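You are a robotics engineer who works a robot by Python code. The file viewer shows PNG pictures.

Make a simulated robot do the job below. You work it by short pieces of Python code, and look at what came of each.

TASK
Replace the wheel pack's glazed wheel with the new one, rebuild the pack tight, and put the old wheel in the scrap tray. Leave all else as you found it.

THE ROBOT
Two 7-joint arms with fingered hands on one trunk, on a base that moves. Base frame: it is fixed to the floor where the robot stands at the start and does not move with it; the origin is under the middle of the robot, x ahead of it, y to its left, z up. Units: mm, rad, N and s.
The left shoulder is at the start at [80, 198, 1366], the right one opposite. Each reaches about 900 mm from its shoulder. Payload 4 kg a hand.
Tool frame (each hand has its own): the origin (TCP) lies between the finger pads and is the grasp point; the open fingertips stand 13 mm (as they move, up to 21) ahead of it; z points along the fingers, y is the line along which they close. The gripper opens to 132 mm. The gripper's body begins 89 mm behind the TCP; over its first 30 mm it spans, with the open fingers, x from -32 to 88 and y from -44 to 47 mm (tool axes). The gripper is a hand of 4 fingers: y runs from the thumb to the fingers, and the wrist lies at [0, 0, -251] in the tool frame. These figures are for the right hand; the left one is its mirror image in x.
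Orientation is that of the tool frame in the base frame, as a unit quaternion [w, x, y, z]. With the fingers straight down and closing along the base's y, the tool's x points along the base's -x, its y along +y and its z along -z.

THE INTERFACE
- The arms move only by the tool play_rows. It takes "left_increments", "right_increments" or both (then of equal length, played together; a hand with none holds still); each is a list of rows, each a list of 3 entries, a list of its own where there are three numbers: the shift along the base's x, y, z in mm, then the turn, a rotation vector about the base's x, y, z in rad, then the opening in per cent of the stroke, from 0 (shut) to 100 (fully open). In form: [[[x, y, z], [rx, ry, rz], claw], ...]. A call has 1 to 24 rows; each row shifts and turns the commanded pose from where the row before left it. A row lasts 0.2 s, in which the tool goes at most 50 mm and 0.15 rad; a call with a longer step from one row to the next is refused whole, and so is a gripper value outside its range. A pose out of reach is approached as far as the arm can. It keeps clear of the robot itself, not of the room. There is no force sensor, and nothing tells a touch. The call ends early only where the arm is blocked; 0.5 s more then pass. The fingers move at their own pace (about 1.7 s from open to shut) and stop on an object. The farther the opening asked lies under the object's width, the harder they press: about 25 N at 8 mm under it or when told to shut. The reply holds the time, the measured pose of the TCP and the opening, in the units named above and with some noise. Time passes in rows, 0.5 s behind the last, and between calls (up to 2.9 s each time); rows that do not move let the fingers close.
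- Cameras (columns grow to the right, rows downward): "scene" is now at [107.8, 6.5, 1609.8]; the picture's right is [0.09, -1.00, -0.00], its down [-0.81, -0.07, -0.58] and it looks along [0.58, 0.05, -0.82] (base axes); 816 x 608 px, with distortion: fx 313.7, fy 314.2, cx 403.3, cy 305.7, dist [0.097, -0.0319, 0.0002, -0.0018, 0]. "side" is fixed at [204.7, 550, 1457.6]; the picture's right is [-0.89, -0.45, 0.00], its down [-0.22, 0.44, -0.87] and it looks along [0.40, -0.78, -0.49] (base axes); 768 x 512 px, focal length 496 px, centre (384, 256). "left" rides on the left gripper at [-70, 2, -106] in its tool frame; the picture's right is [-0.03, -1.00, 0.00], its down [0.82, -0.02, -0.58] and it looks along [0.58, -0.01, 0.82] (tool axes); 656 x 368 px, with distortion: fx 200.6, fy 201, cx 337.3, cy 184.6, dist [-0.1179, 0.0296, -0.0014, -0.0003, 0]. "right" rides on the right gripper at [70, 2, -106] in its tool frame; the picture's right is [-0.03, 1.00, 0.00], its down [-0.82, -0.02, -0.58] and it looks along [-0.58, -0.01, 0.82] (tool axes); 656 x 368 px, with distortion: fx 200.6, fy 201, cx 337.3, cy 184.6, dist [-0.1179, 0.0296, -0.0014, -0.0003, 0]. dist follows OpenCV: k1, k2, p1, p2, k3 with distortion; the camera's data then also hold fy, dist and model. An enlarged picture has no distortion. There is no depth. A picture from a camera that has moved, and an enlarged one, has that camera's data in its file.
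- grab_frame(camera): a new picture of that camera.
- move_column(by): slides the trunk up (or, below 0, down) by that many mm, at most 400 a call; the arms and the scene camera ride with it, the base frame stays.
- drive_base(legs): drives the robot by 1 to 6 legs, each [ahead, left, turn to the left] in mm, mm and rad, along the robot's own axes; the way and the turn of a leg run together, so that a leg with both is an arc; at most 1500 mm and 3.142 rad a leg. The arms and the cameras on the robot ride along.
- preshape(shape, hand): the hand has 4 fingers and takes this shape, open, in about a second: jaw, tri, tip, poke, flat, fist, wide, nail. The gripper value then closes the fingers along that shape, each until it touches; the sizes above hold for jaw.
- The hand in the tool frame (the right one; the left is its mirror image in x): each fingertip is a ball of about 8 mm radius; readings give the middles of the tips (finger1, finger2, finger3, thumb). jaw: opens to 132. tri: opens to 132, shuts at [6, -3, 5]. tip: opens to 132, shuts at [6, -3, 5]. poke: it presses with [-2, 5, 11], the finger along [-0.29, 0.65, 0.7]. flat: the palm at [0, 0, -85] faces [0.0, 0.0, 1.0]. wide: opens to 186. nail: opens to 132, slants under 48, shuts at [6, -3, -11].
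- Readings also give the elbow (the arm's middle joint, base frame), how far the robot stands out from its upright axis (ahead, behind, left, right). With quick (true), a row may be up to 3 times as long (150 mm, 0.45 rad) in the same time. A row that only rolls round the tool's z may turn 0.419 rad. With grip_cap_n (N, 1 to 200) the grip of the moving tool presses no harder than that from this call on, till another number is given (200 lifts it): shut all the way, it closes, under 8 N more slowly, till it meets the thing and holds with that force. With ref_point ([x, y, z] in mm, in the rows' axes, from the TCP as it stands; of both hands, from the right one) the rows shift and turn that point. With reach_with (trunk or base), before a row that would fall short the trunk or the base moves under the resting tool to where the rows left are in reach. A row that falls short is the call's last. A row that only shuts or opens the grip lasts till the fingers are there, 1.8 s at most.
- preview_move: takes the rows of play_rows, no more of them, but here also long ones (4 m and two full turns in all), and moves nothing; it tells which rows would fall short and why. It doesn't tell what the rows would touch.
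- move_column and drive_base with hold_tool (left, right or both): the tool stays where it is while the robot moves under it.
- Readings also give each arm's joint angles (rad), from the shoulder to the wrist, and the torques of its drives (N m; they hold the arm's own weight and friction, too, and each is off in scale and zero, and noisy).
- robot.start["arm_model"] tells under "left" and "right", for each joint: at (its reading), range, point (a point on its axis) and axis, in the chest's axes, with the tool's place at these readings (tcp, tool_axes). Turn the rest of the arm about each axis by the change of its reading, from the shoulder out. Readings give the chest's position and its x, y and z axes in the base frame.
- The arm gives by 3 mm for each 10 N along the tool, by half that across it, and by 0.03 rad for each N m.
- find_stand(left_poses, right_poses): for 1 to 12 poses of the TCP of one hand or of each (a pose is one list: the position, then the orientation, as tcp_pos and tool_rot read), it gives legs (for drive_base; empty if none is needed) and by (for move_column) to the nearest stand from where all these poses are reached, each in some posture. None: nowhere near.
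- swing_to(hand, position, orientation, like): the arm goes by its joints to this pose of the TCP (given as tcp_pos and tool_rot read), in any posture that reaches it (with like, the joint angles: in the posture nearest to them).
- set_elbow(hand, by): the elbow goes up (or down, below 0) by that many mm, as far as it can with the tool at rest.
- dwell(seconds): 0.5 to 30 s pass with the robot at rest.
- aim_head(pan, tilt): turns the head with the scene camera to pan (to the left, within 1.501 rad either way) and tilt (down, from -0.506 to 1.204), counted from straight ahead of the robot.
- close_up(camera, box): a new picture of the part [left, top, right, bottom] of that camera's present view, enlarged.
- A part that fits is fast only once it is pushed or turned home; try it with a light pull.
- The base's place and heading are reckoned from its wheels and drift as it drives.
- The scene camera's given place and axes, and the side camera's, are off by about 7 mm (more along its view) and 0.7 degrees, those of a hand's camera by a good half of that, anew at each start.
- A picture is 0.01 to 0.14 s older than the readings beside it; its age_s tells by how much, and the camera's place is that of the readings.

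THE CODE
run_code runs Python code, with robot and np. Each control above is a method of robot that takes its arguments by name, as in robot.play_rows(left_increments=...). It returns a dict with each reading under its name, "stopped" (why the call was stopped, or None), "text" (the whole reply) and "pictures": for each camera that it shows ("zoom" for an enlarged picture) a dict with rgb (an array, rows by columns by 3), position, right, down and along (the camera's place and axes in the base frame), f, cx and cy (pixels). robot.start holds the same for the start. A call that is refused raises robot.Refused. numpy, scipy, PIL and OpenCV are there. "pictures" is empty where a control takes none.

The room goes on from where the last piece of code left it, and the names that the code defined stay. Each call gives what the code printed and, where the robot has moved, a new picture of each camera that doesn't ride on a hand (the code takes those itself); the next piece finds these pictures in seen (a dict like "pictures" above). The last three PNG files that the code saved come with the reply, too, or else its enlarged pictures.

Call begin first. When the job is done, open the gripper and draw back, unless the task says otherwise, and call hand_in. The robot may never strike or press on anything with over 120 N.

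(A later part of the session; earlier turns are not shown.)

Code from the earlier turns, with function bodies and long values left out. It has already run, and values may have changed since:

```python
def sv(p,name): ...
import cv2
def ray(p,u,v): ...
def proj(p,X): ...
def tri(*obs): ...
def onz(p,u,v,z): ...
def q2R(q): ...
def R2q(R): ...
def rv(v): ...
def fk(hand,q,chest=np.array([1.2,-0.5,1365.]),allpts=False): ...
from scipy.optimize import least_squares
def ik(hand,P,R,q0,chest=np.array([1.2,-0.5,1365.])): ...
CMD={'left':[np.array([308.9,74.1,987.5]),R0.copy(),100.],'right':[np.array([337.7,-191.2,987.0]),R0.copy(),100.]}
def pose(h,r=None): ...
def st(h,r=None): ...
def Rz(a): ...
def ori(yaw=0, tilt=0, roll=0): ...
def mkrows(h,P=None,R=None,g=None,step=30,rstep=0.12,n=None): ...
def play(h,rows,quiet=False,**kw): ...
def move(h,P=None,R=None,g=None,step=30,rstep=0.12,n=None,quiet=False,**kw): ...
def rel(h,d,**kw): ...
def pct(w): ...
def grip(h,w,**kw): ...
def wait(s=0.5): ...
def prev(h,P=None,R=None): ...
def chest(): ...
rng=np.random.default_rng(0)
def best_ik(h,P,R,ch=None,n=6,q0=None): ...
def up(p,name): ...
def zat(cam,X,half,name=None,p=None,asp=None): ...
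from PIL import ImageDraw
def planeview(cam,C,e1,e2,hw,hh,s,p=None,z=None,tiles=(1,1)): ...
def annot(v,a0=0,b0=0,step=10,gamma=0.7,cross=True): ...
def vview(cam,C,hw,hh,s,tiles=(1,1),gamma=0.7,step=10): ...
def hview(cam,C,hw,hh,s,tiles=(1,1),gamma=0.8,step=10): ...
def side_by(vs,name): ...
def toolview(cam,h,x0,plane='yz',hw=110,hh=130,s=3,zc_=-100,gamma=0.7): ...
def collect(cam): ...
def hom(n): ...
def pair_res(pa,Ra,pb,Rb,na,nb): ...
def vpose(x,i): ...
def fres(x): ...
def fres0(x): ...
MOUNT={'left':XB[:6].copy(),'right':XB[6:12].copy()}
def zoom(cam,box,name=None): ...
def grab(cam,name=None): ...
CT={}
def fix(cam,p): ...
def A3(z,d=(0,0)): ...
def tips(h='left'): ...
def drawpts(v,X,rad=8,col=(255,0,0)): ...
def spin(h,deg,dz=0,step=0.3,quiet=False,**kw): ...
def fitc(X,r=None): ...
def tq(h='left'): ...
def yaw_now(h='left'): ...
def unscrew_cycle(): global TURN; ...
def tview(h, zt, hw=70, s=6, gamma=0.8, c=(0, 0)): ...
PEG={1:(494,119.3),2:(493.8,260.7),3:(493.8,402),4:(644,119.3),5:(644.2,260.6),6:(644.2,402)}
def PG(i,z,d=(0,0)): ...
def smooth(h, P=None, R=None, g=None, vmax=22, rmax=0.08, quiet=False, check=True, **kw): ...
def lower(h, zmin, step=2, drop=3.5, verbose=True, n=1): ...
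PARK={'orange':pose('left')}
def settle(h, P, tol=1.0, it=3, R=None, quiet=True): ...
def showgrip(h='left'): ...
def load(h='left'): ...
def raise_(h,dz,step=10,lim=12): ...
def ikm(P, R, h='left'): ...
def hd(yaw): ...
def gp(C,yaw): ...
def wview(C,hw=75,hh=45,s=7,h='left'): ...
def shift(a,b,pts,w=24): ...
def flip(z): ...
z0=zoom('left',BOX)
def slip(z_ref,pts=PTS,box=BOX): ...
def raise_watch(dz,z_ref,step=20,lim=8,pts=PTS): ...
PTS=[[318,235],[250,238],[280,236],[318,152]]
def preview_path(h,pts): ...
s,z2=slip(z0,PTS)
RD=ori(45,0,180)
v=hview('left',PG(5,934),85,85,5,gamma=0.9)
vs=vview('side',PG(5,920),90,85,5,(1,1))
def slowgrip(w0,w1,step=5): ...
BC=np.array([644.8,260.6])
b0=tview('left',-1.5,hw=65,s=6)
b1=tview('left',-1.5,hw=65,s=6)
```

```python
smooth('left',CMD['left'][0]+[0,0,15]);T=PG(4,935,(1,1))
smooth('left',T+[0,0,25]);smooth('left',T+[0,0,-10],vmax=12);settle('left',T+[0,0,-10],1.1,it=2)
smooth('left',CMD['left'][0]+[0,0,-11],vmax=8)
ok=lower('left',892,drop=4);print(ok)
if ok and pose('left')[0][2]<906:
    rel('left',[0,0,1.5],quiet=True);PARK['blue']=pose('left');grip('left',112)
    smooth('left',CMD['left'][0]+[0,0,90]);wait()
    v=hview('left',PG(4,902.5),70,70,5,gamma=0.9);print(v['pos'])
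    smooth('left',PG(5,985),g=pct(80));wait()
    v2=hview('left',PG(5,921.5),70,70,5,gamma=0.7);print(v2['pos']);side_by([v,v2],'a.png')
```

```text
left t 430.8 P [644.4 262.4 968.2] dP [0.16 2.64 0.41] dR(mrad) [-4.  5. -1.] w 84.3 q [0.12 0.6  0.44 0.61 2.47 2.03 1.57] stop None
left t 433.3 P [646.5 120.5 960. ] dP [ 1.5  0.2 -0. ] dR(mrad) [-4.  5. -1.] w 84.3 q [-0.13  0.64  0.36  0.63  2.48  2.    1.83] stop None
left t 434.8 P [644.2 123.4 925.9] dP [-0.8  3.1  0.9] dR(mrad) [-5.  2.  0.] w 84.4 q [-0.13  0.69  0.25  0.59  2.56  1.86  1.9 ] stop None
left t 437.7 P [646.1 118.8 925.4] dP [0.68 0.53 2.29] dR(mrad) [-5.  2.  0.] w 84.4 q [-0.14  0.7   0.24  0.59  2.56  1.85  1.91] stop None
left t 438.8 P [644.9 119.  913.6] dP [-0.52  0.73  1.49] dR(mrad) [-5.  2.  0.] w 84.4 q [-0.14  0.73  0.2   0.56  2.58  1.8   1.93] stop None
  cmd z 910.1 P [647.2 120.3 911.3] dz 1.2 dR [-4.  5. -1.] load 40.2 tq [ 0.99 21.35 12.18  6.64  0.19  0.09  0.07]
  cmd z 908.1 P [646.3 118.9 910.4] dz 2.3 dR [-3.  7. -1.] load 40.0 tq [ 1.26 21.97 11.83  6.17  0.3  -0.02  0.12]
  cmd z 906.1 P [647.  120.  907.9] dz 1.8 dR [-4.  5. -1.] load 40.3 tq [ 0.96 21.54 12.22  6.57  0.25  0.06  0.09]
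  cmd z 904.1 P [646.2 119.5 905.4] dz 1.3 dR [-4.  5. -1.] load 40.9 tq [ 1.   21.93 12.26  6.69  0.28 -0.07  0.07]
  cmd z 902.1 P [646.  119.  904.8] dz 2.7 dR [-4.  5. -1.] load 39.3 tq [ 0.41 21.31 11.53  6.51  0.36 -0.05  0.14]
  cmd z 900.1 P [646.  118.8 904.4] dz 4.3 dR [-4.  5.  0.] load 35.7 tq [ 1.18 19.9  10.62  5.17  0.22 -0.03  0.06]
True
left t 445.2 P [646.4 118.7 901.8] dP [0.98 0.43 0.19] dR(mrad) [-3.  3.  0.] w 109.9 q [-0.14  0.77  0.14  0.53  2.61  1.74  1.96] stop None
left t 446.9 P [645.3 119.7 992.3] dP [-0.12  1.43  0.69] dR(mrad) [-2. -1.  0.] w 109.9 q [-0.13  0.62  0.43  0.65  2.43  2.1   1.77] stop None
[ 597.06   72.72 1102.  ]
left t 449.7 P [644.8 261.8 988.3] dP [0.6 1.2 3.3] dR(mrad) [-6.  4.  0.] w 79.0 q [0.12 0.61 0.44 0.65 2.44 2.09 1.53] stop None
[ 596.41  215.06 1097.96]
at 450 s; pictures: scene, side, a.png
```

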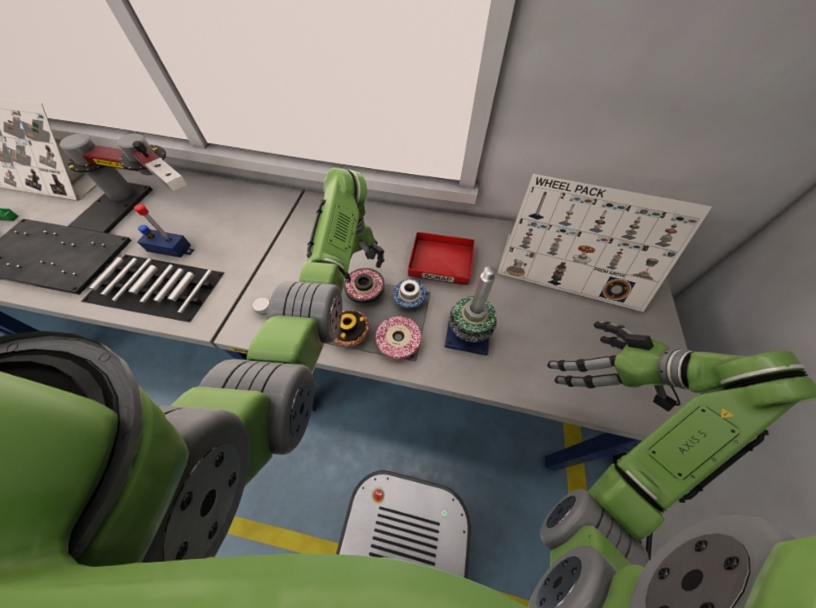

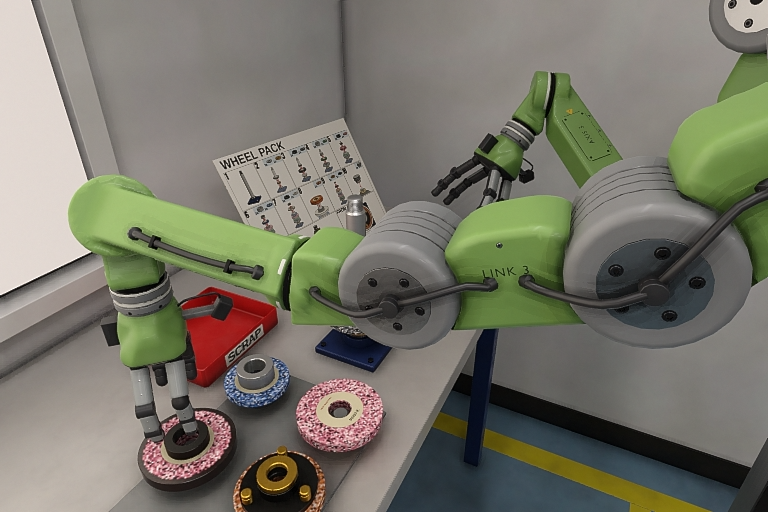

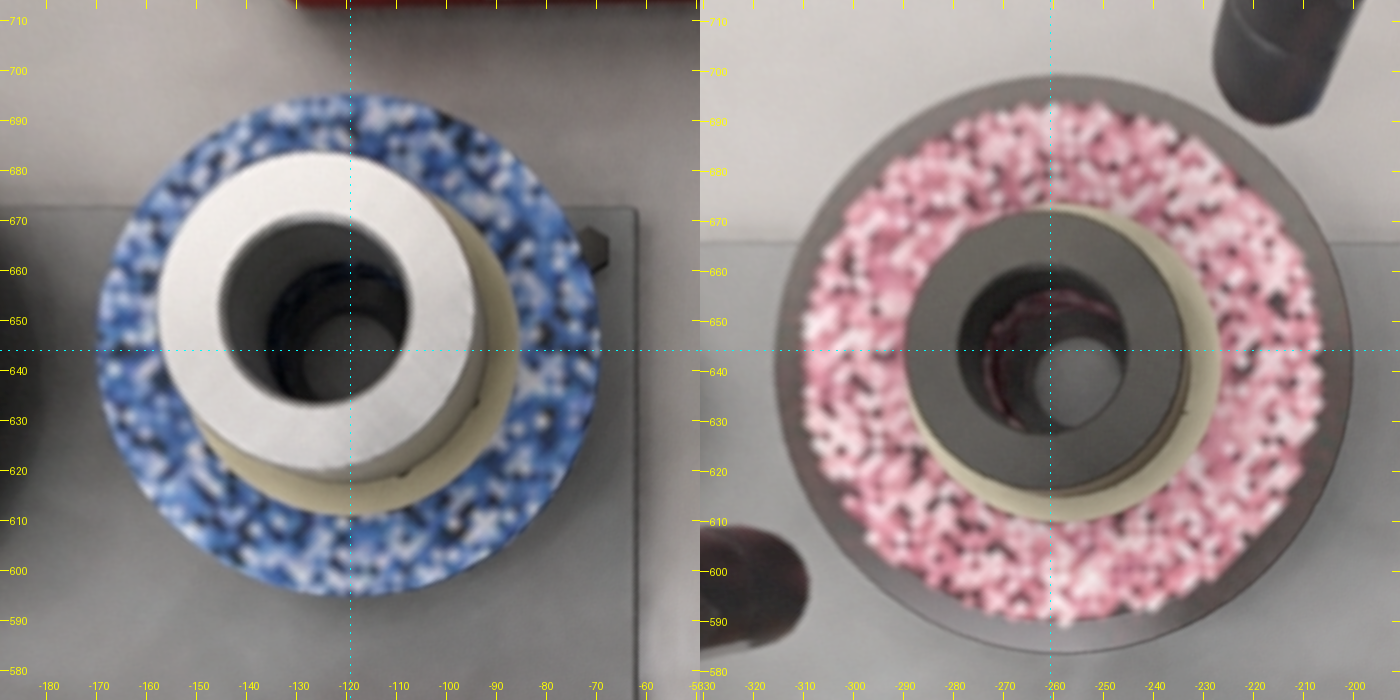

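```python
SC=np.array([644.5,261.5])
smooth('left',[*SC,945],g=pct(68));settle('left',[*SC,945],1.0,it=2)
smooth('left',CMD['left'][0]+[0,0,-21.5],vmax=8);print(tq());wait();st('left')
slowgrip(52,28,8)
s0=tview('left',0.5,hw=50,s=7,gamma=0.6)
raise_('left',20,step=15,lim=10)
s1=tview('left',0.5,hw=50,s=7,gamma=0.6);side_by([s0,s1],'a.png')
```

```text
left t 451.3 P [644.1 263.5 947.8] dP [-0.4  2.   2.8] dR(mrad) [-6.  4.  0.] w 66.6 q [0.12 0.65 0.32 0.62 2.52 1.94 1.61] stop None
left t 453.2 P [644.2 261.1 945.3] dP [-0.16  1.28  1.28] dR(mrad) [-4.  5.  0.] w 68.4 q [0.12 0.65 0.31 0.62 2.52 1.93 1.61] stop None
left t 454.6 P [644.  260.9 924. ] dP [-0.36  1.08  1.48] dR(mrad) [-6.  4.  0.] w 68.4 q [0.12 0.69 0.24 0.59 2.57 1.84 1.66] stop None
[ 0.76 18.45 10.41  5.33  0.2   0.04  0.08]
left t 455.1 P [644.1 261.  924.1] dP [-0.26  1.18  1.58] dR(mrad) [-3.  3.  0.] w 68.4 q [0.12 0.69 0.24 0.59 2.57 1.84 1.66] stop None
[[-18.5, 27.3, 3.7], [17.8, 25.5, 4.7], [18.0, -26.8, 3.7], [-19.8, -26.5, 4.9]] fit [642.99 260.72  32.37] tq [ 0.99 19.88 10.79  5.62  0.24 -0.01  0.09]
left t 459.0 P [644.1 261.3 921.5] dP [-0.26  1.48 -1.02] dR(mrad) [-4.  5. -1.] w 41.0 q [0.12 0.69 0.24 0.59 2.57 1.84 1.66] stop None
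  P [643.3 261.8 927.1] d [-1.06  1.98 -0.42] dR [-4.  5.  0.] load 36.1 w 41.0 tq [ 1.12 20.18 10.58  5.39  0.3  -0.03  0.1 ]
  P [644.1 260.7 943.7] d [-0.26  0.88  1.18] dR [-4.  5.  0.] load 36.2 w 41.1 tq [ 0.91 20.19 10.71  5.35  0.25 -0.01  0.1 ]
at 461 s; pictures: scene, side, a.png
```

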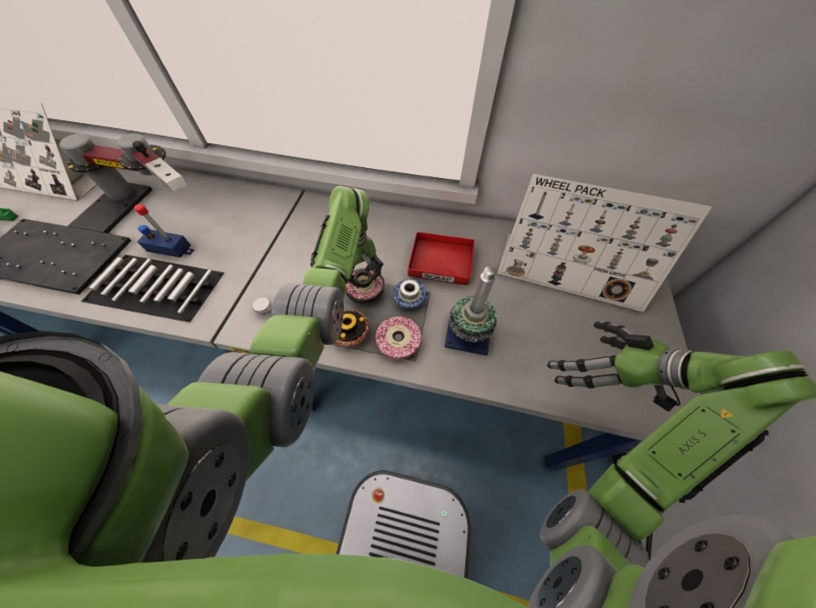

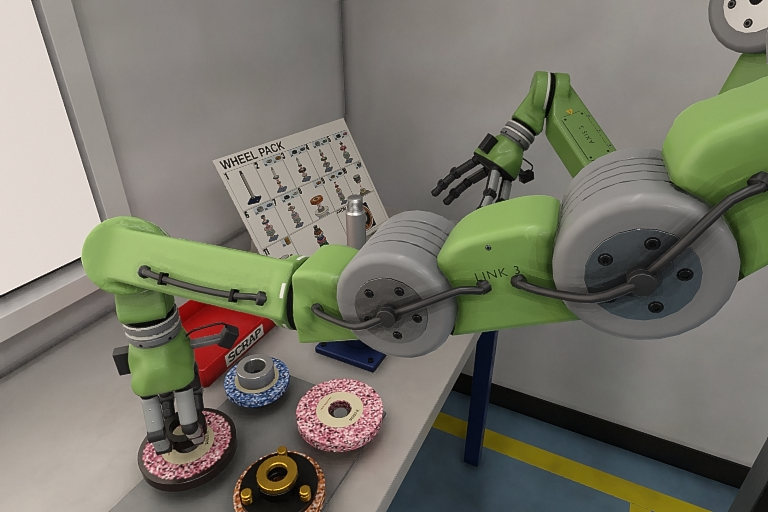

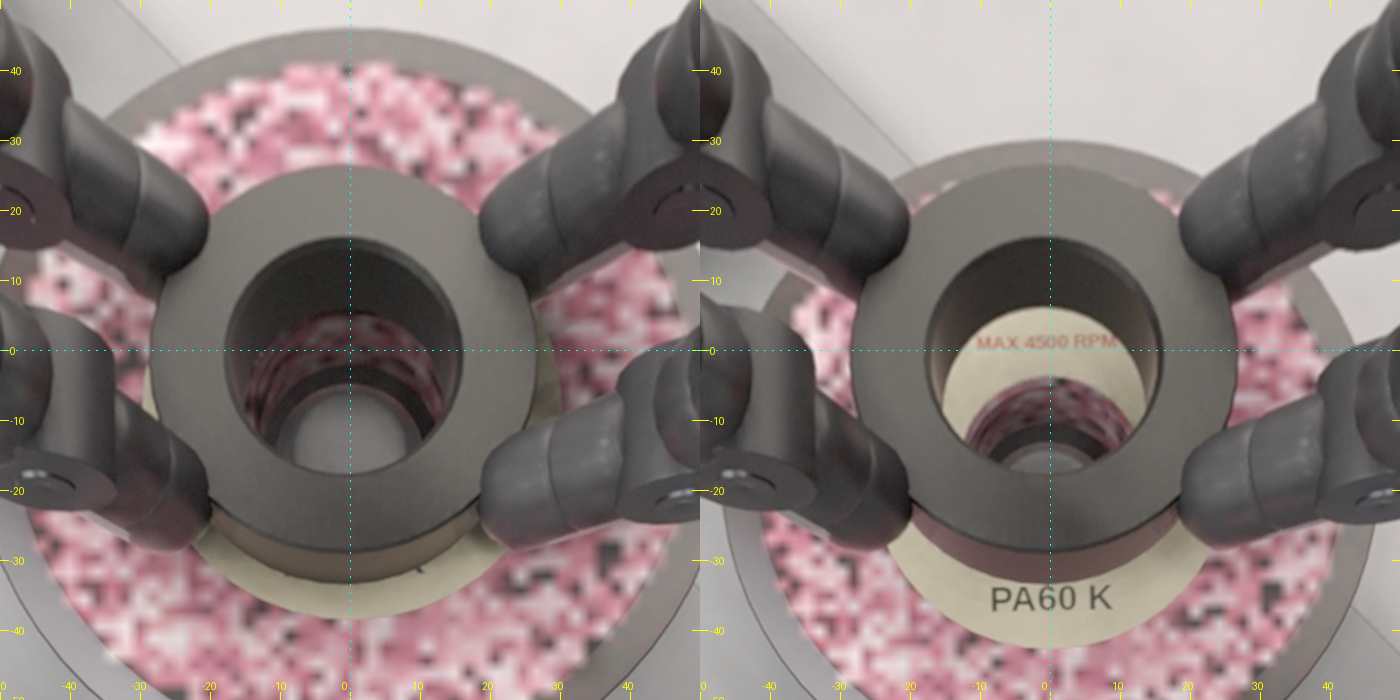

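```python
from scipy.ndimage import map_coordinates,gaussian_filter
def ring(v,r,c0=(0,0),w=3.5,ang=(0,360),free=True,draw=True):
    # circle fit in a plane view; returns (along e1, along e2, radius, inliers)
    lab=cv2.cvtColor(v['img'],cv2.COLOR_RGB2LAB).astype(float);lab=gaussian_filter(lab,(1.5,1.5,0))
    A=np.radians(np.arange(ang[0],ang[1],2.));rr=np.arange(r-w,r+w,0.1)
    a=c0[0]+np.outer(np.cos(A),rr);b=c0[1]+np.outer(np.sin(A),rr)
    xy=[(v['hh']-b)*v['s']-.5,(a+v['hw'])*v['s']-.5]
    g=sum(k*np.gradient(map_coordinates(lab[...,i],xy,order=1,mode='nearest'),axis=1)**2 for i,k in enumerate((1,4,4)))
    k=g.argmax(1);X=np.c_[a[np.arange(len(A)),k],b[np.arange(len(A)),k]];X=X[(k>1)&(k<len(rr)-2)]
    best=None
    for it in range(400):
        s=X[rng.choice(len(X),3,replace=False)]
        try: c=np.linalg.solve(np.c_[2*s,np.ones(3)],(s**2).sum(1))
        except Exception: continue
        R_=np.sqrt(max(c[2]+c[0]**2+c[1]**2,0))
        if abs(R_-r)>0.04*r: continue
        inl=abs(np.hypot(*(X-c[:2]).T)-R_)<0.3
        if best is None or inl.sum()>best.sum(): best=inl
    Y=X[best];f=least_squares(lambda c:np.hypot(*(Y-c[:2]).T)-c[2],[*c0,r]).x
    if draw:
        d=ImageDraw.Draw(v['im']);s=v['s']
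        for p in Y: d.point([(p[0]+v['hw'])*s,(v['hh']-p[1])*s],fill=(0,255,0))
    return np.r_[f,len(Y)]
print('spacer (y,x,r,n)',ring(s1,27.6,(-0.8,-1.1),2.5))
smooth('left',CMD['left'][0]+[0,0,40]);T=PG(1,935,(0.5,0.5))
smooth('left',T+[0,0,45]);smooth('left',T,vmax=12);settle('left',T,1.0,it=2)
def wheel_in_tool(ztop,r,hw=75,c0=(0,0)):
    P,R=pose('left');v=tview('left',P[2]-ztop,hw=hw,s=6,gamma=0.8);return ring(v,r,c0),v
c,v=wheel_in_tool(907.3,62.6);print('wheel',c);s1=tview('left',0.5,hw=50,s=7,gamma=0.6);print('spacer',ring(s1,27.6,(-0.8,-1.1),2.5));side_by([v,s1],'a.png')
```

```text
spacer (y,x,r,n) [ -0.83  -1.35  27.83 113.  ]
left t 462.0 P [644.  260.5 982.8] dP [-0.36  0.68  0.28] dR(mrad) [-4.  5.  0.] w 41.1 q [0.12 0.6  0.42 0.66 2.44 2.09 1.53] stop None
left t 465.4 P [494.6 121.9 981.6] dP [0.1 2.1 1.6] dR(mrad) [-4.  5.  0.] w 40.4 q [-0.18 -0.12  0.86  1.17  2.19  2.46  1.58] stop None
left t 467.3 P [494.3 120.4 936.2] dP [-0.2  0.6  1.2] dR(mrad) [-4.  5.  0.] w 40.3 q [-0.18 -0.08  0.7   1.19  2.32  2.28  1.71] stop None
left t 469.5 P [494.2 119.7 934.3] dP [-0.44  0.32  0.21] dR(mrad) [-4.  5.  0.] w 40.3 q [-0.18 -0.08  0.7   1.19  2.32  2.28  1.71] stop None
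wheel [  1.21  -2.11  62.42 103.  ]
spacer [ -0.78  -1.34  27.92 108.  ]
at 469 s; pictures: scene, side, a.png
```

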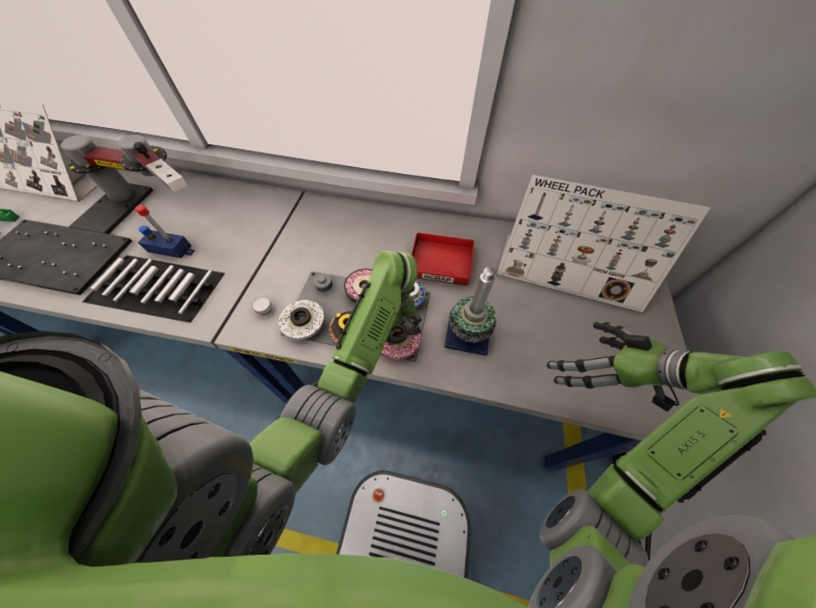

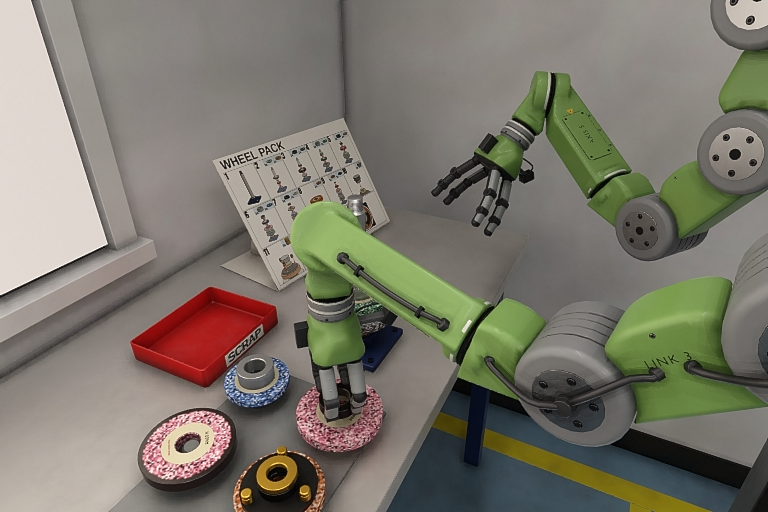

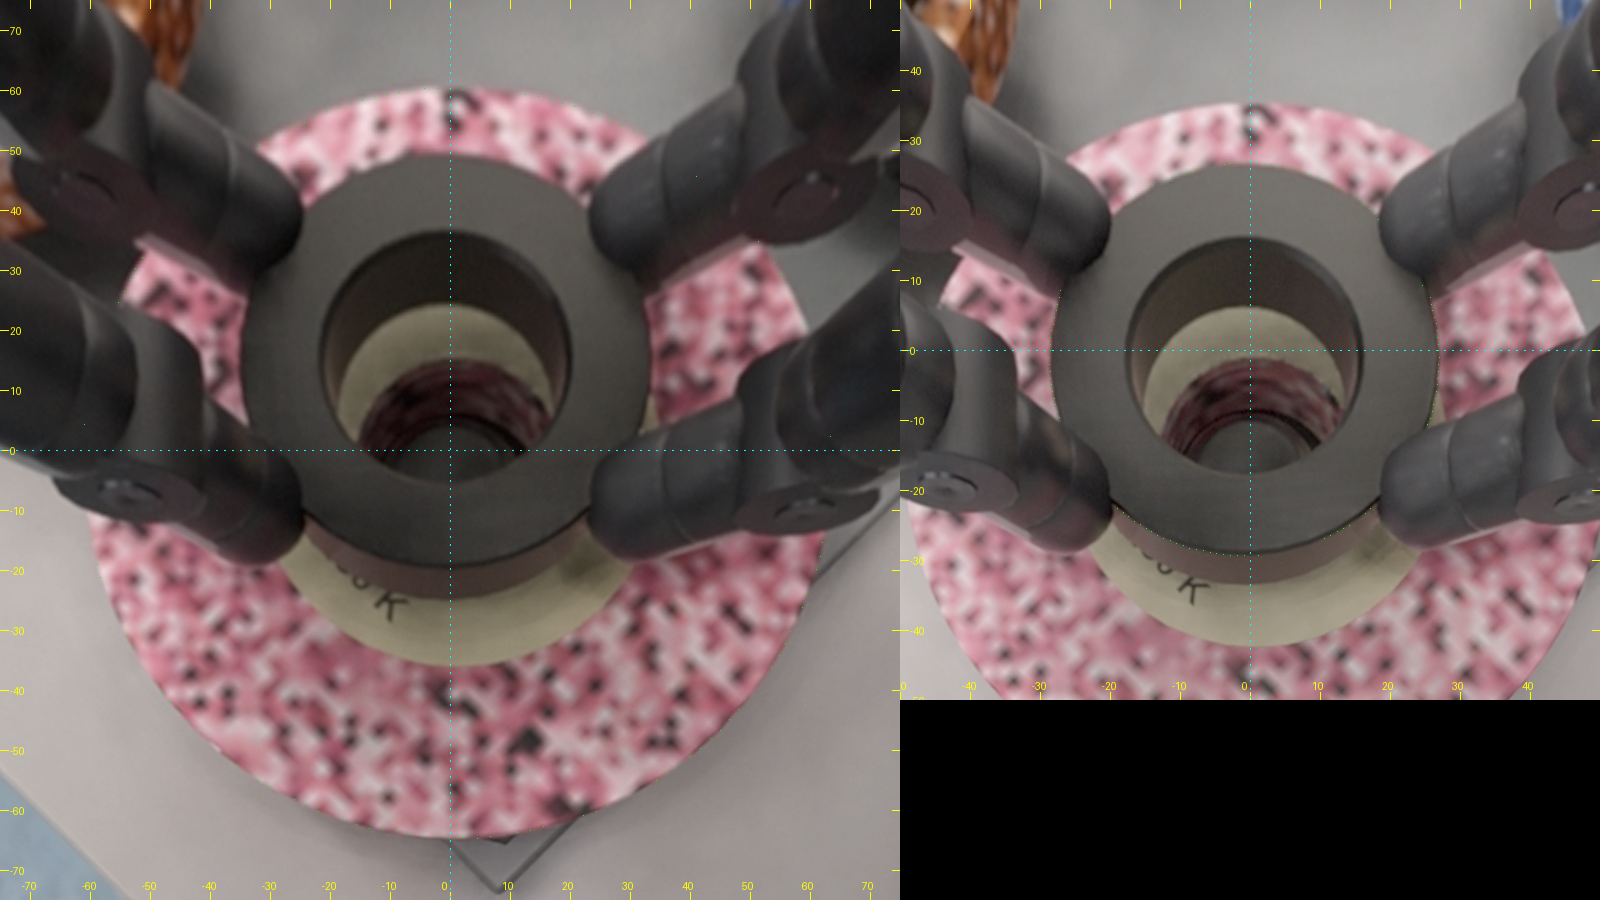

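```python
def norm_c(c,r_true):
    # rescale about the camera's foot so that the radius is the true one
    cam=CT['left'][0]+CT['left'][1]@MOUNT['left'][:3];k=r_true/c[2]
    return np.array([cam[1]+(c[0]-cam[1])*k,cam[0]+(c[1]-cam[0])*k])
def trim(dy,dx,dz=0,gain=1.0):
    R=CMD['left'][1];d=gain*(R[:,1]*dy+R[:,0]*dx);d[2]=dz;rel('left',d,quiet=True,n=2);wait()
held=norm_c(ring(s1,27.6,(-0.8,-1.1),2.5),27.6);print('held',held)
e=norm_c(c,62.6)-held;trim(e[0],e[1],-7)
for i in range(4):
    c,v=wheel_in_tool(907.3,62.6);e=norm_c(c,62.6)-held;print(c,e,pose('left')[0])
    if np.abs(e).max()<0.5: break
    trim(e[0],e[1],0,0.9)
ok=lower('left',917,step=1.5,drop=2);print(ok)
c,v=wheel_in_tool(907.3,62.6);print(c,norm_c(c,62.6)-held);v['im'].save('a.png')
```

```text
held [-0.78 -2.11]
[ -1.12  -2.6   62.3  106.  ] [-0.34 -0.18] [495.6 119.4 928.1]
  cmd z 925.6 P [495.1 119.2 927. ] dz 1.4 dR [-2.  6.  0.] load 27.5 tq [ 0.93 11.74  9.96  5.76  0.24  0.    0.09]
  cmd z 924.1 P [495.7 119.6 926.2] dz 2.1 dR [-2.  6.  0.] load 27.3 tq [ 0.6  12.05  9.76  5.5   0.27 -0.04  0.14]
  cmd z 922.6 P [495.9 119.3 925.7] dz 3.1 dR [-2.  6.  0.] load 27.3 tq [ 0.94 11.6   9.83  5.83  0.26  0.04  0.09]
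  cmd z 921.1 P [494.9 119.  922.4] dz 1.3 dR [-2.  6.  0.] load 25.0 tq [ 1.2  11.32  8.78  4.9   0.33  0.    0.09]
True
[-0.63 -2.91 62.08 93.  ] [ 0.15 -0.25]
at 474 s; pictures: scene, side, a.png
```

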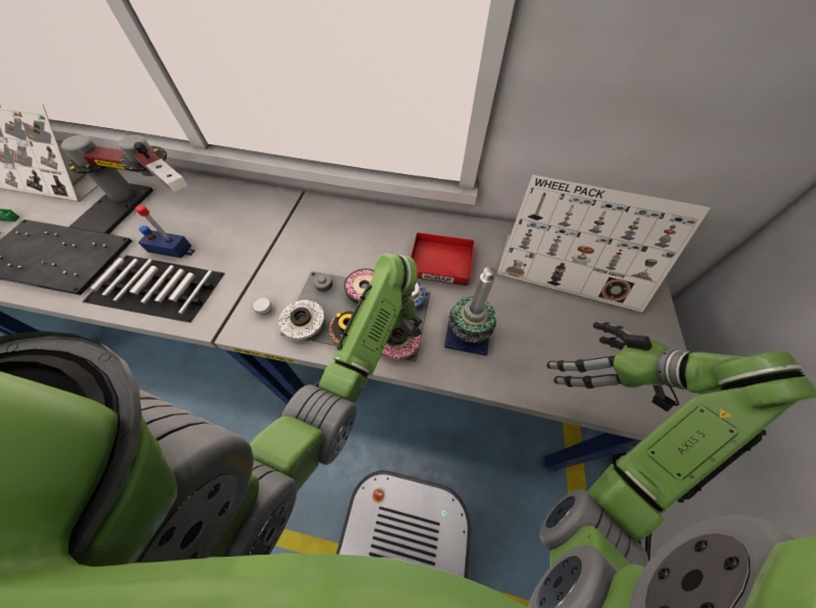

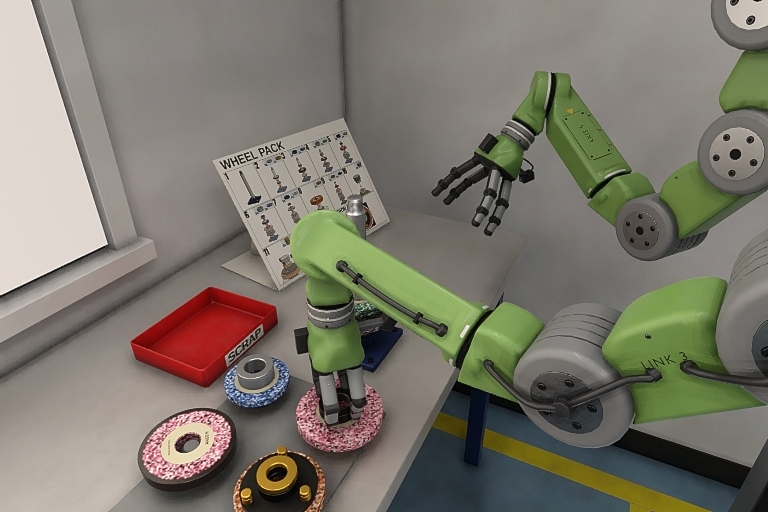

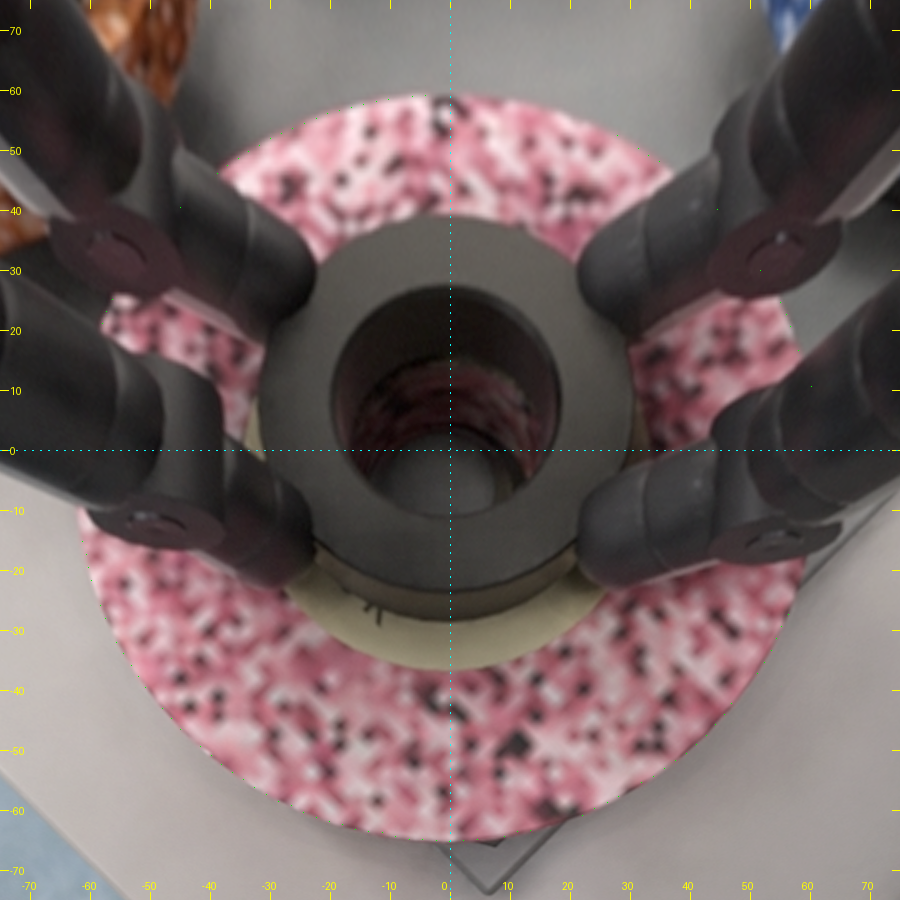

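```python
grip('left',48,quiet=True);grip('left',66)
smooth('left',CMD['left'][0]+[0,0,25],vmax=10);smooth('left',CMD['left'][0]+[0,0,45],g=pct(115));wait()
v=hview('left',PG(1,907.3),75,75,5.5,gamma=0.7);c1=ring(v,62.6);v2=hview('left',PG(1,923.3),45,45,9,gamma=0.7);c2=ring(v2,27.5,w=3);c3=ring(v2,17.2,w=2.5);print(v['pos'],c1,c2,c3);side_by([v,v2],'a.png')
NC=np.array([PEG[1][0]+c1[1],PEG[1][1]-c1[0]]);print(NC)
BC=np.array([645.2,119.5])
smooth('left',[*BC,990]);smooth('left',[*BC,935],vmax=18);settle('left',[*BC,935],1.0,it=2)
smooth('left',CMD['left'][0]+[0,0,-32],vmax=10);print(tq())
slowgrip(102,72,6)
raise_('left',35,step=15,lim=14)
b1=tview('left',-0.5,hw=65,s=6);cb=ring(b1,50.2,(0,-1));print(cb);b1['im'].save('b.png')
```

```text
left t 476.1 P [496.3 120.1 922.3] dP [0.12 1.99 1.21] dR(mrad) [-2.  6.  0.] w 65.2 q [-0.18 -0.05  0.66  1.17  2.36  2.22  1.75] stop None
left t 477.2 P [497.1 119.7 948.4] dP [0.92 1.59 2.31] dR(mrad) [-2.  6.  0.] w 65.2 q [-0.18 -0.07  0.73  1.18  2.29  2.33  1.68] stop None
left t 478.5 P [496.2 118.3 990.9] dP [ 0.02  0.19 -0.19] dR(mrad) [-2.  6.  0.] w 115.4 q [-0.18 -0.11  0.89  1.17  2.13  2.54  1.52] stop None
[ 447.79   72.06 1101.88] [  0.94  -1.24  62.32 125.  ] [  0.34  -0.41  27.67 170.  ] [  0.18  -0.24  17.03 134.  ]
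[492.76 118.36]
left t 481.5 P [645.5 120.  991.4] dP [0.3 0.5 1.4] dR(mrad) [-2.  6.  0.] w 115.4 q [-0.13  0.64  0.36  0.72  2.4   2.14  1.75] stop None
left t 482.9 P [646.2 120.7 935.4] dP [1.  1.2 0.4] dR(mrad) [-4.  5.  0.] w 115.4 q [-0.13  0.71  0.2   0.66  2.53  1.91  1.87] stop None
left t 484.9 P [645.5 118.9 935.6] dP [1.   0.24 0.74] dR(mrad) [-4.  5.  0.] w 115.4 q [-0.13  0.7   0.2   0.67  2.53  1.92  1.87] stop None
left t 486.4 P [645.2 118.9 903.3] dP [0.7  0.24 0.44] dR(mrad) [-4.  5.  0.] w 115.4 q [-0.13  0.78  0.09  0.59  2.6   1.75  1.95] stop None
[ 0.98 19.55  9.72  4.85  0.31 -0.05  0.12]
[[-18.2, 51.9, 5.0], [18.4, 51.5, 5.3], [18.5, -49.8, 5.9], [-18.6, -49.6, 5.2]] fit [644.78 119.23  53.94] tq [ 0.7  18.2   9.35  4.51  0.38  0.34  0.12]
left t 492.8 P [644.2 120.  903. ] dP [-0.3   1.34  0.14] dR(mrad) [-3.  3. -1.] w 84.9 q [-0.13  0.77  0.1   0.6   2.6   1.76  1.94] stop None
  P [644.7 119.4 906.9] d [ 0.2   0.74 -0.96] dR [-3.  3. -1.] load 40.1 w 84.8 tq [ 1.06 22.24 11.7   6.19  0.26  0.02  0.08]
  P [643.8 120.1 923.6] d [-0.7   1.44  0.74] dR [-3.  3. -1.] load 40.1 w 84.8 tq [ 0.97 22.04 11.84  6.2   0.35 -0.07  0.14]
  P [644.  122.3 938.5] d [-0.5   3.64  0.64] dR [-3.  3. -1.] load 40.1 w 84.8 tq [ 0.96 21.91 11.87  6.29  0.34 -0.07  0.14]
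[-0.17 -0.91 50.3  78.  ]
at 496 s; pictures: scene, side, a.png, b.png
```

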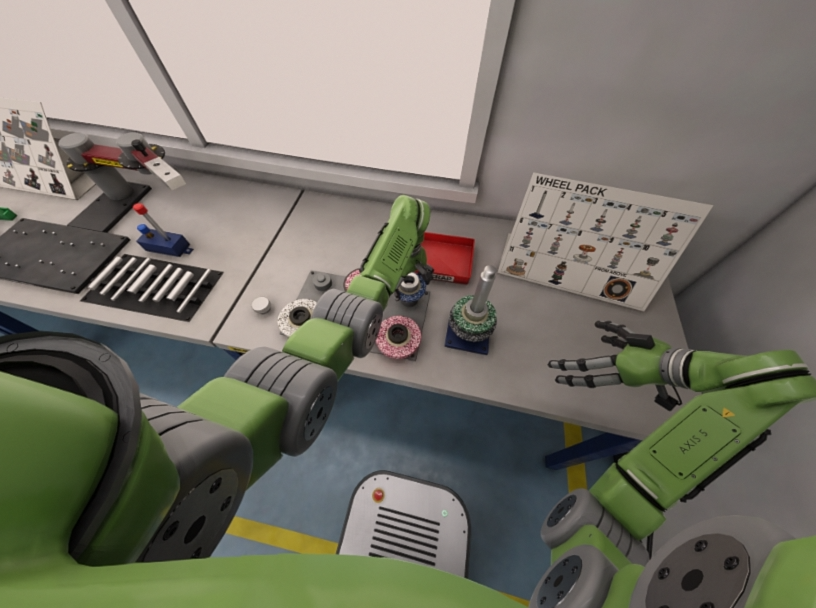

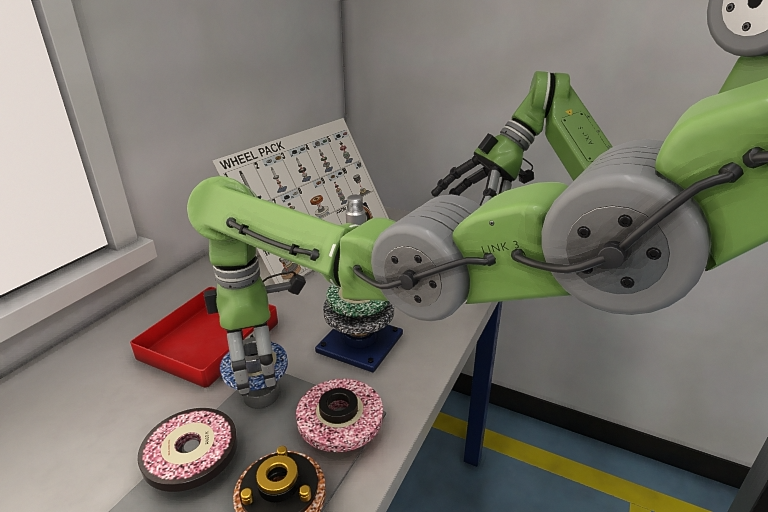

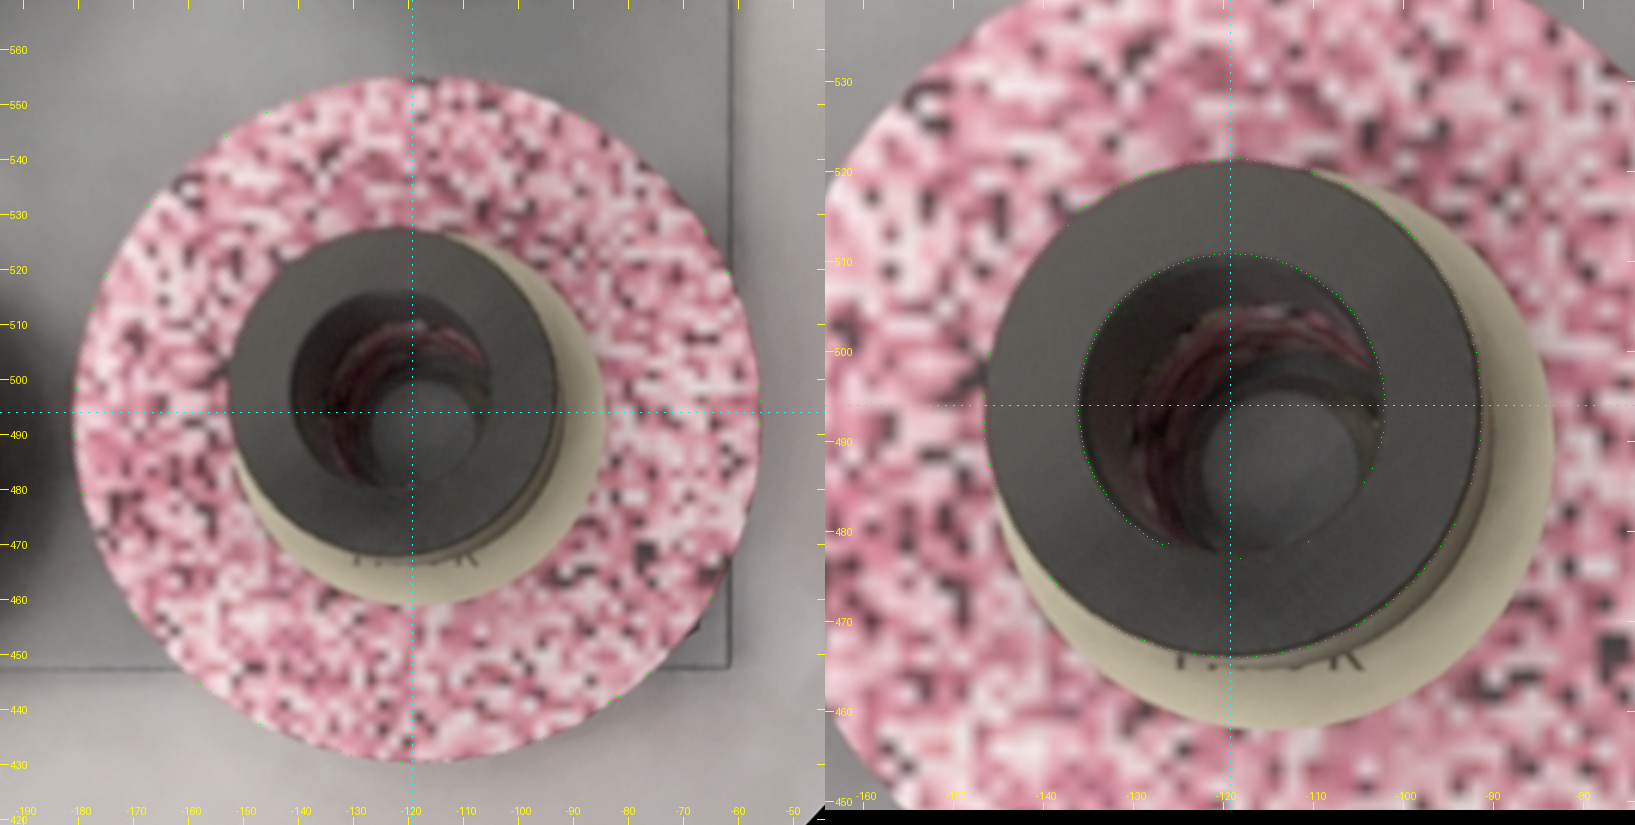

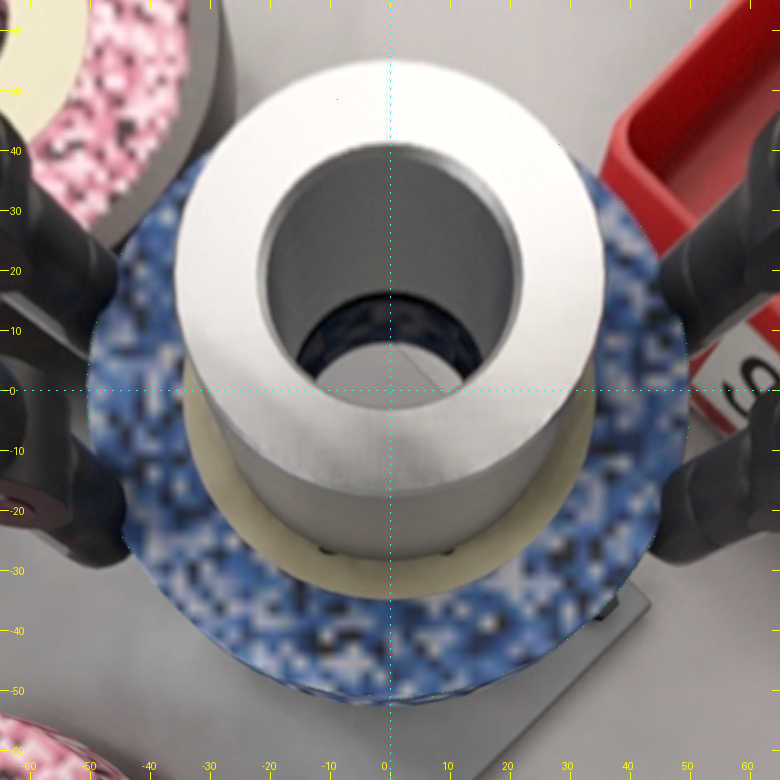

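```python
def arc_fixed(v,r,c0,w=3.5,ang=(215,325)):
    lab=cv2.cvtColor(v['img'],cv2.COLOR_RGB2LAB).astype(float);lab=gaussian_filter(lab,(1.5,1.5,0))
    A=np.radians(np.arange(ang[0],ang[1],1.));rr=np.arange(r-w,r+w,0.1)
    a=c0[0]+np.outer(np.cos(A),rr);b=c0[1]+np.outer(np.sin(A),rr)
    xy=[(v['hh']-b)*v['s']-.5,(a+v['hw'])*v['s']-.5]
    g=sum(k*np.gradient(map_coordinates(lab[...,i],xy,order=1,mode='nearest'),axis=1)**2 for i,k in enumerate((0.3,4,1)))
    k=g.argmax(1);X=np.c_[a[np.arange(len(A)),k],b[np.arange(len(A)),k]]
    f=least_squares(lambda c:np.hypot(*(X-c).T)-r,list(c0),loss='cauchy',f_scale=0.25)
    d=ImageDraw.Draw(v['im']);s=v['s']
    for t in np.radians(np.arange(0,360,2)): d.point([(f.x[0]+r*np.cos(t)+v['hw'])*s,(v['hh']-f.x[1]-r*np.sin(t))*s],fill=(0,255,0))
    return f.x,int((abs(f.fun)<0.4).sum())
smooth('left',CMD['left'][0]+[0,0,30]);T=np.array([495.3,119.3,945])
smooth('left',T+[0,0,25]);smooth('left',T,vmax=12);settle('left',T,1.0,it=2)
held=np.array([-0.17,-1.1])
for i in range(4):
    P,R=pose('left');v=tview('left',P[2]-907,hw=75,s=6);c,n=arc_fixed(v,62.5,(0,-1.5));e=c-held;print(c,n,e,P)
    if np.abs(e).max()<0.6 and i>0: break
    trim(e[0],e[1],-4 if i==0 else 0,0.9)
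v['im'].save('a.png')
vs=vview('side',PG(1,925),90,70,5,(1,1));vs['im'].save('b.png')
```

```text
left t 497.6 P [645.8 121.5 969.3] dP [1.3  2.84 1.44] dR(mrad) [-3.  3. -1.] w 84.8 q [-0.13  0.65  0.3   0.72  2.45  2.07  1.79] stop None
left t 501.0 P [496.8 120.3 972.3] dP [1.5 1.  2.3] dR(mrad) [-3.  3. -1.] w 84.7 q [-0.18 -0.07  0.75  1.23  2.18  2.48  1.58] stop None
left t 502.3 P [496.2 119.5 946.4] dP [0.9 0.2 1.4] dR(mrad) [-3.  3. -1.] w 84.7 q [-0.18 -0.04  0.66  1.24  2.26  2.37  1.66] stop None
left t 504.5 P [495.5 120.1 944.8] dP [0.83 0.94 0.78] dR(mrad) [-3.  3. -1.] w 84.7 q [-0.18 -0.05  0.66  1.25  2.26  2.37  1.66] stop None
[-0.49 -2.38] 107 [-0.32 -1.28] [495.5 120.1 944.8]
[ 0.03 -1.71] 107 [ 0.2  -0.61] [494.1 120.3 941.3]
[ 0.02 -1.73] 106 [ 0.19 -0.63] [494.1 120.3 941.3]
[ 0.02 -1.75] 107 [ 0.19 -0.65] [494.1 120.3 941.3]
at 510 s; pictures: scene, side, a.png, b.png
```

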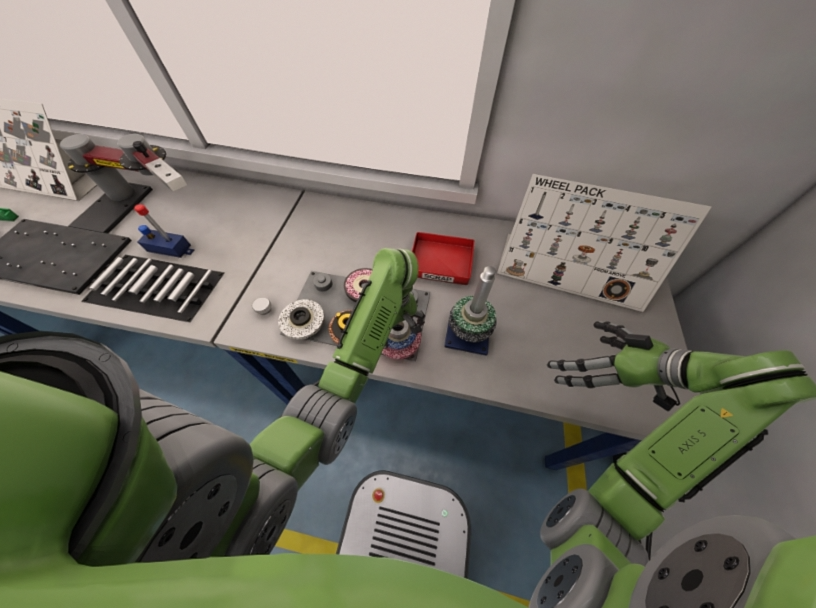

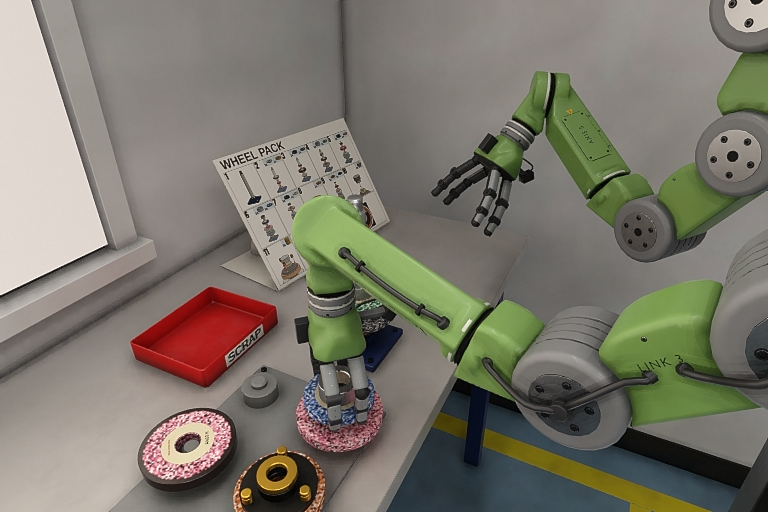

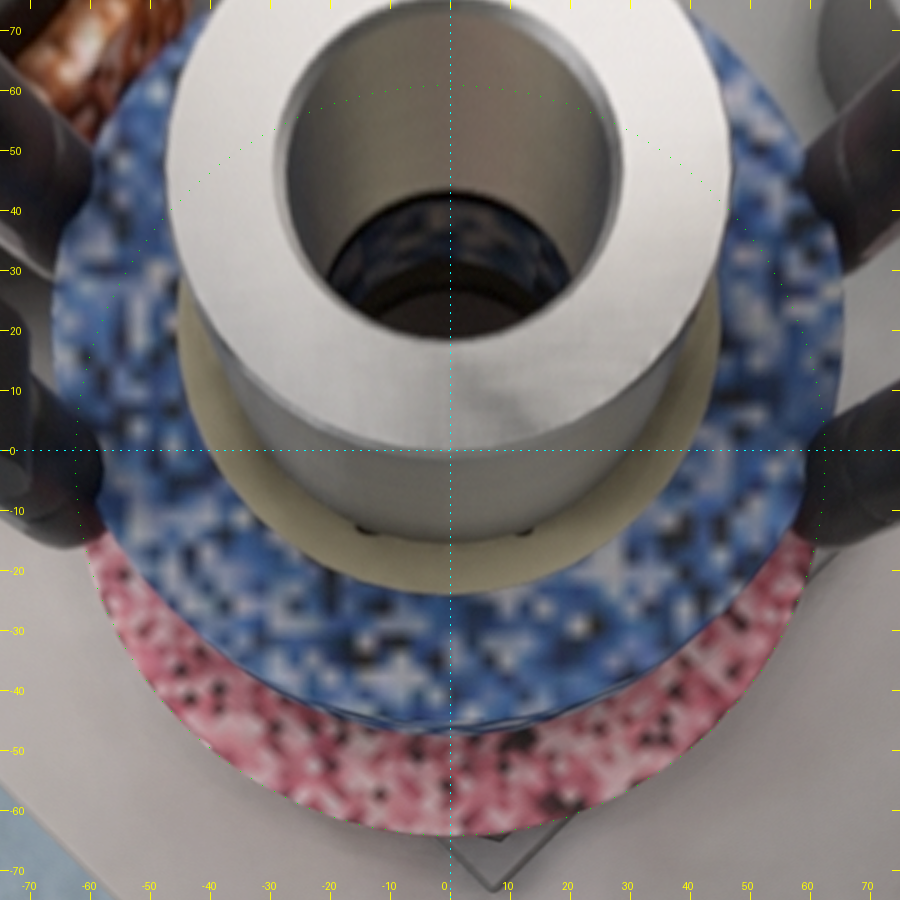

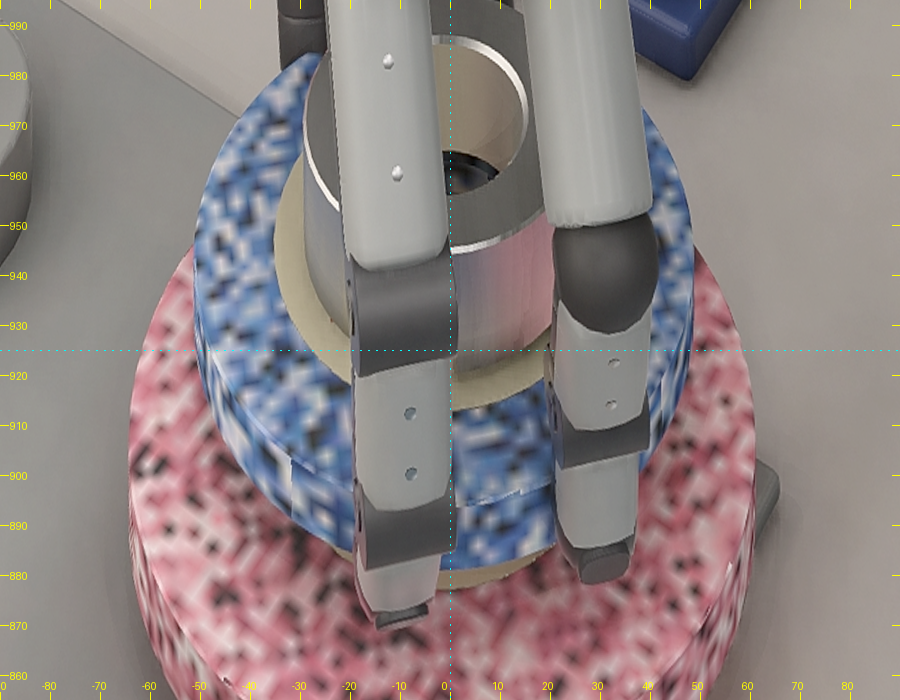

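```python
R=CMD['left'][1];rel('left',R[:,0]*1.3+np.array([0,0,-2]),quiet=True);wait()
P,R=pose('left');v=tview('left',P[2]-907,hw=75,s=6);c,n=arc_fixed(v,62.5,(0,-1.5));print(c-held,P)
ok=lower('left',928,step=1.5,drop=3.5);print(ok)
P,R=pose('left');v=tview('left',P[2]-907,hw=75,s=6);c,n=arc_fixed(v,62.5,(0,-1.5));print(c-held,P)
```

```text
[ 0.18 -0.58] [493.6 118.6 939.3]
  cmd z 936.5 P [493.8 118.8 937.8] dz 1.3 dR [-2.  6. -1.] load 30.6 tq [ 0.89 13.   11.05  6.54  0.25  0.05  0.1 ]
  cmd z 935.0 P [493.6 118.4 936.5] dz 1.5 dR [-2.  6. -1.] load 30.3 tq [ 1.01 12.73 10.99  6.56  0.19  0.09  0.05]
  cmd z 933.5 P [494.7 118.8 935.6] dz 2.1 dR [-2.  6. -1.] load 30.4 tq [ 0.92 12.64 11.08  6.73  0.26  0.05  0.1 ]
  cmd z 932.0 P [494.3 118.6 934.4] dz 2.4 dR [ 0.  4. -1.] load 27.7 tq [ 1.36 12.01 10.05  5.66  0.45  0.09  0.05]
  cmd z 930.5 P [494.3 118.7 934.1] dz 3.6 dR [ 0.  4. -1.] load 22.7 tq [ 1.05 10.53  7.93  4.24  0.32 -0.07  0.1 ]
True
[ 0.26 -0.5 ] [494.3 118.7 934.1]
at 515 s; pictures: scene, side, 1000_zoom.png, 1007_zoom.png
```

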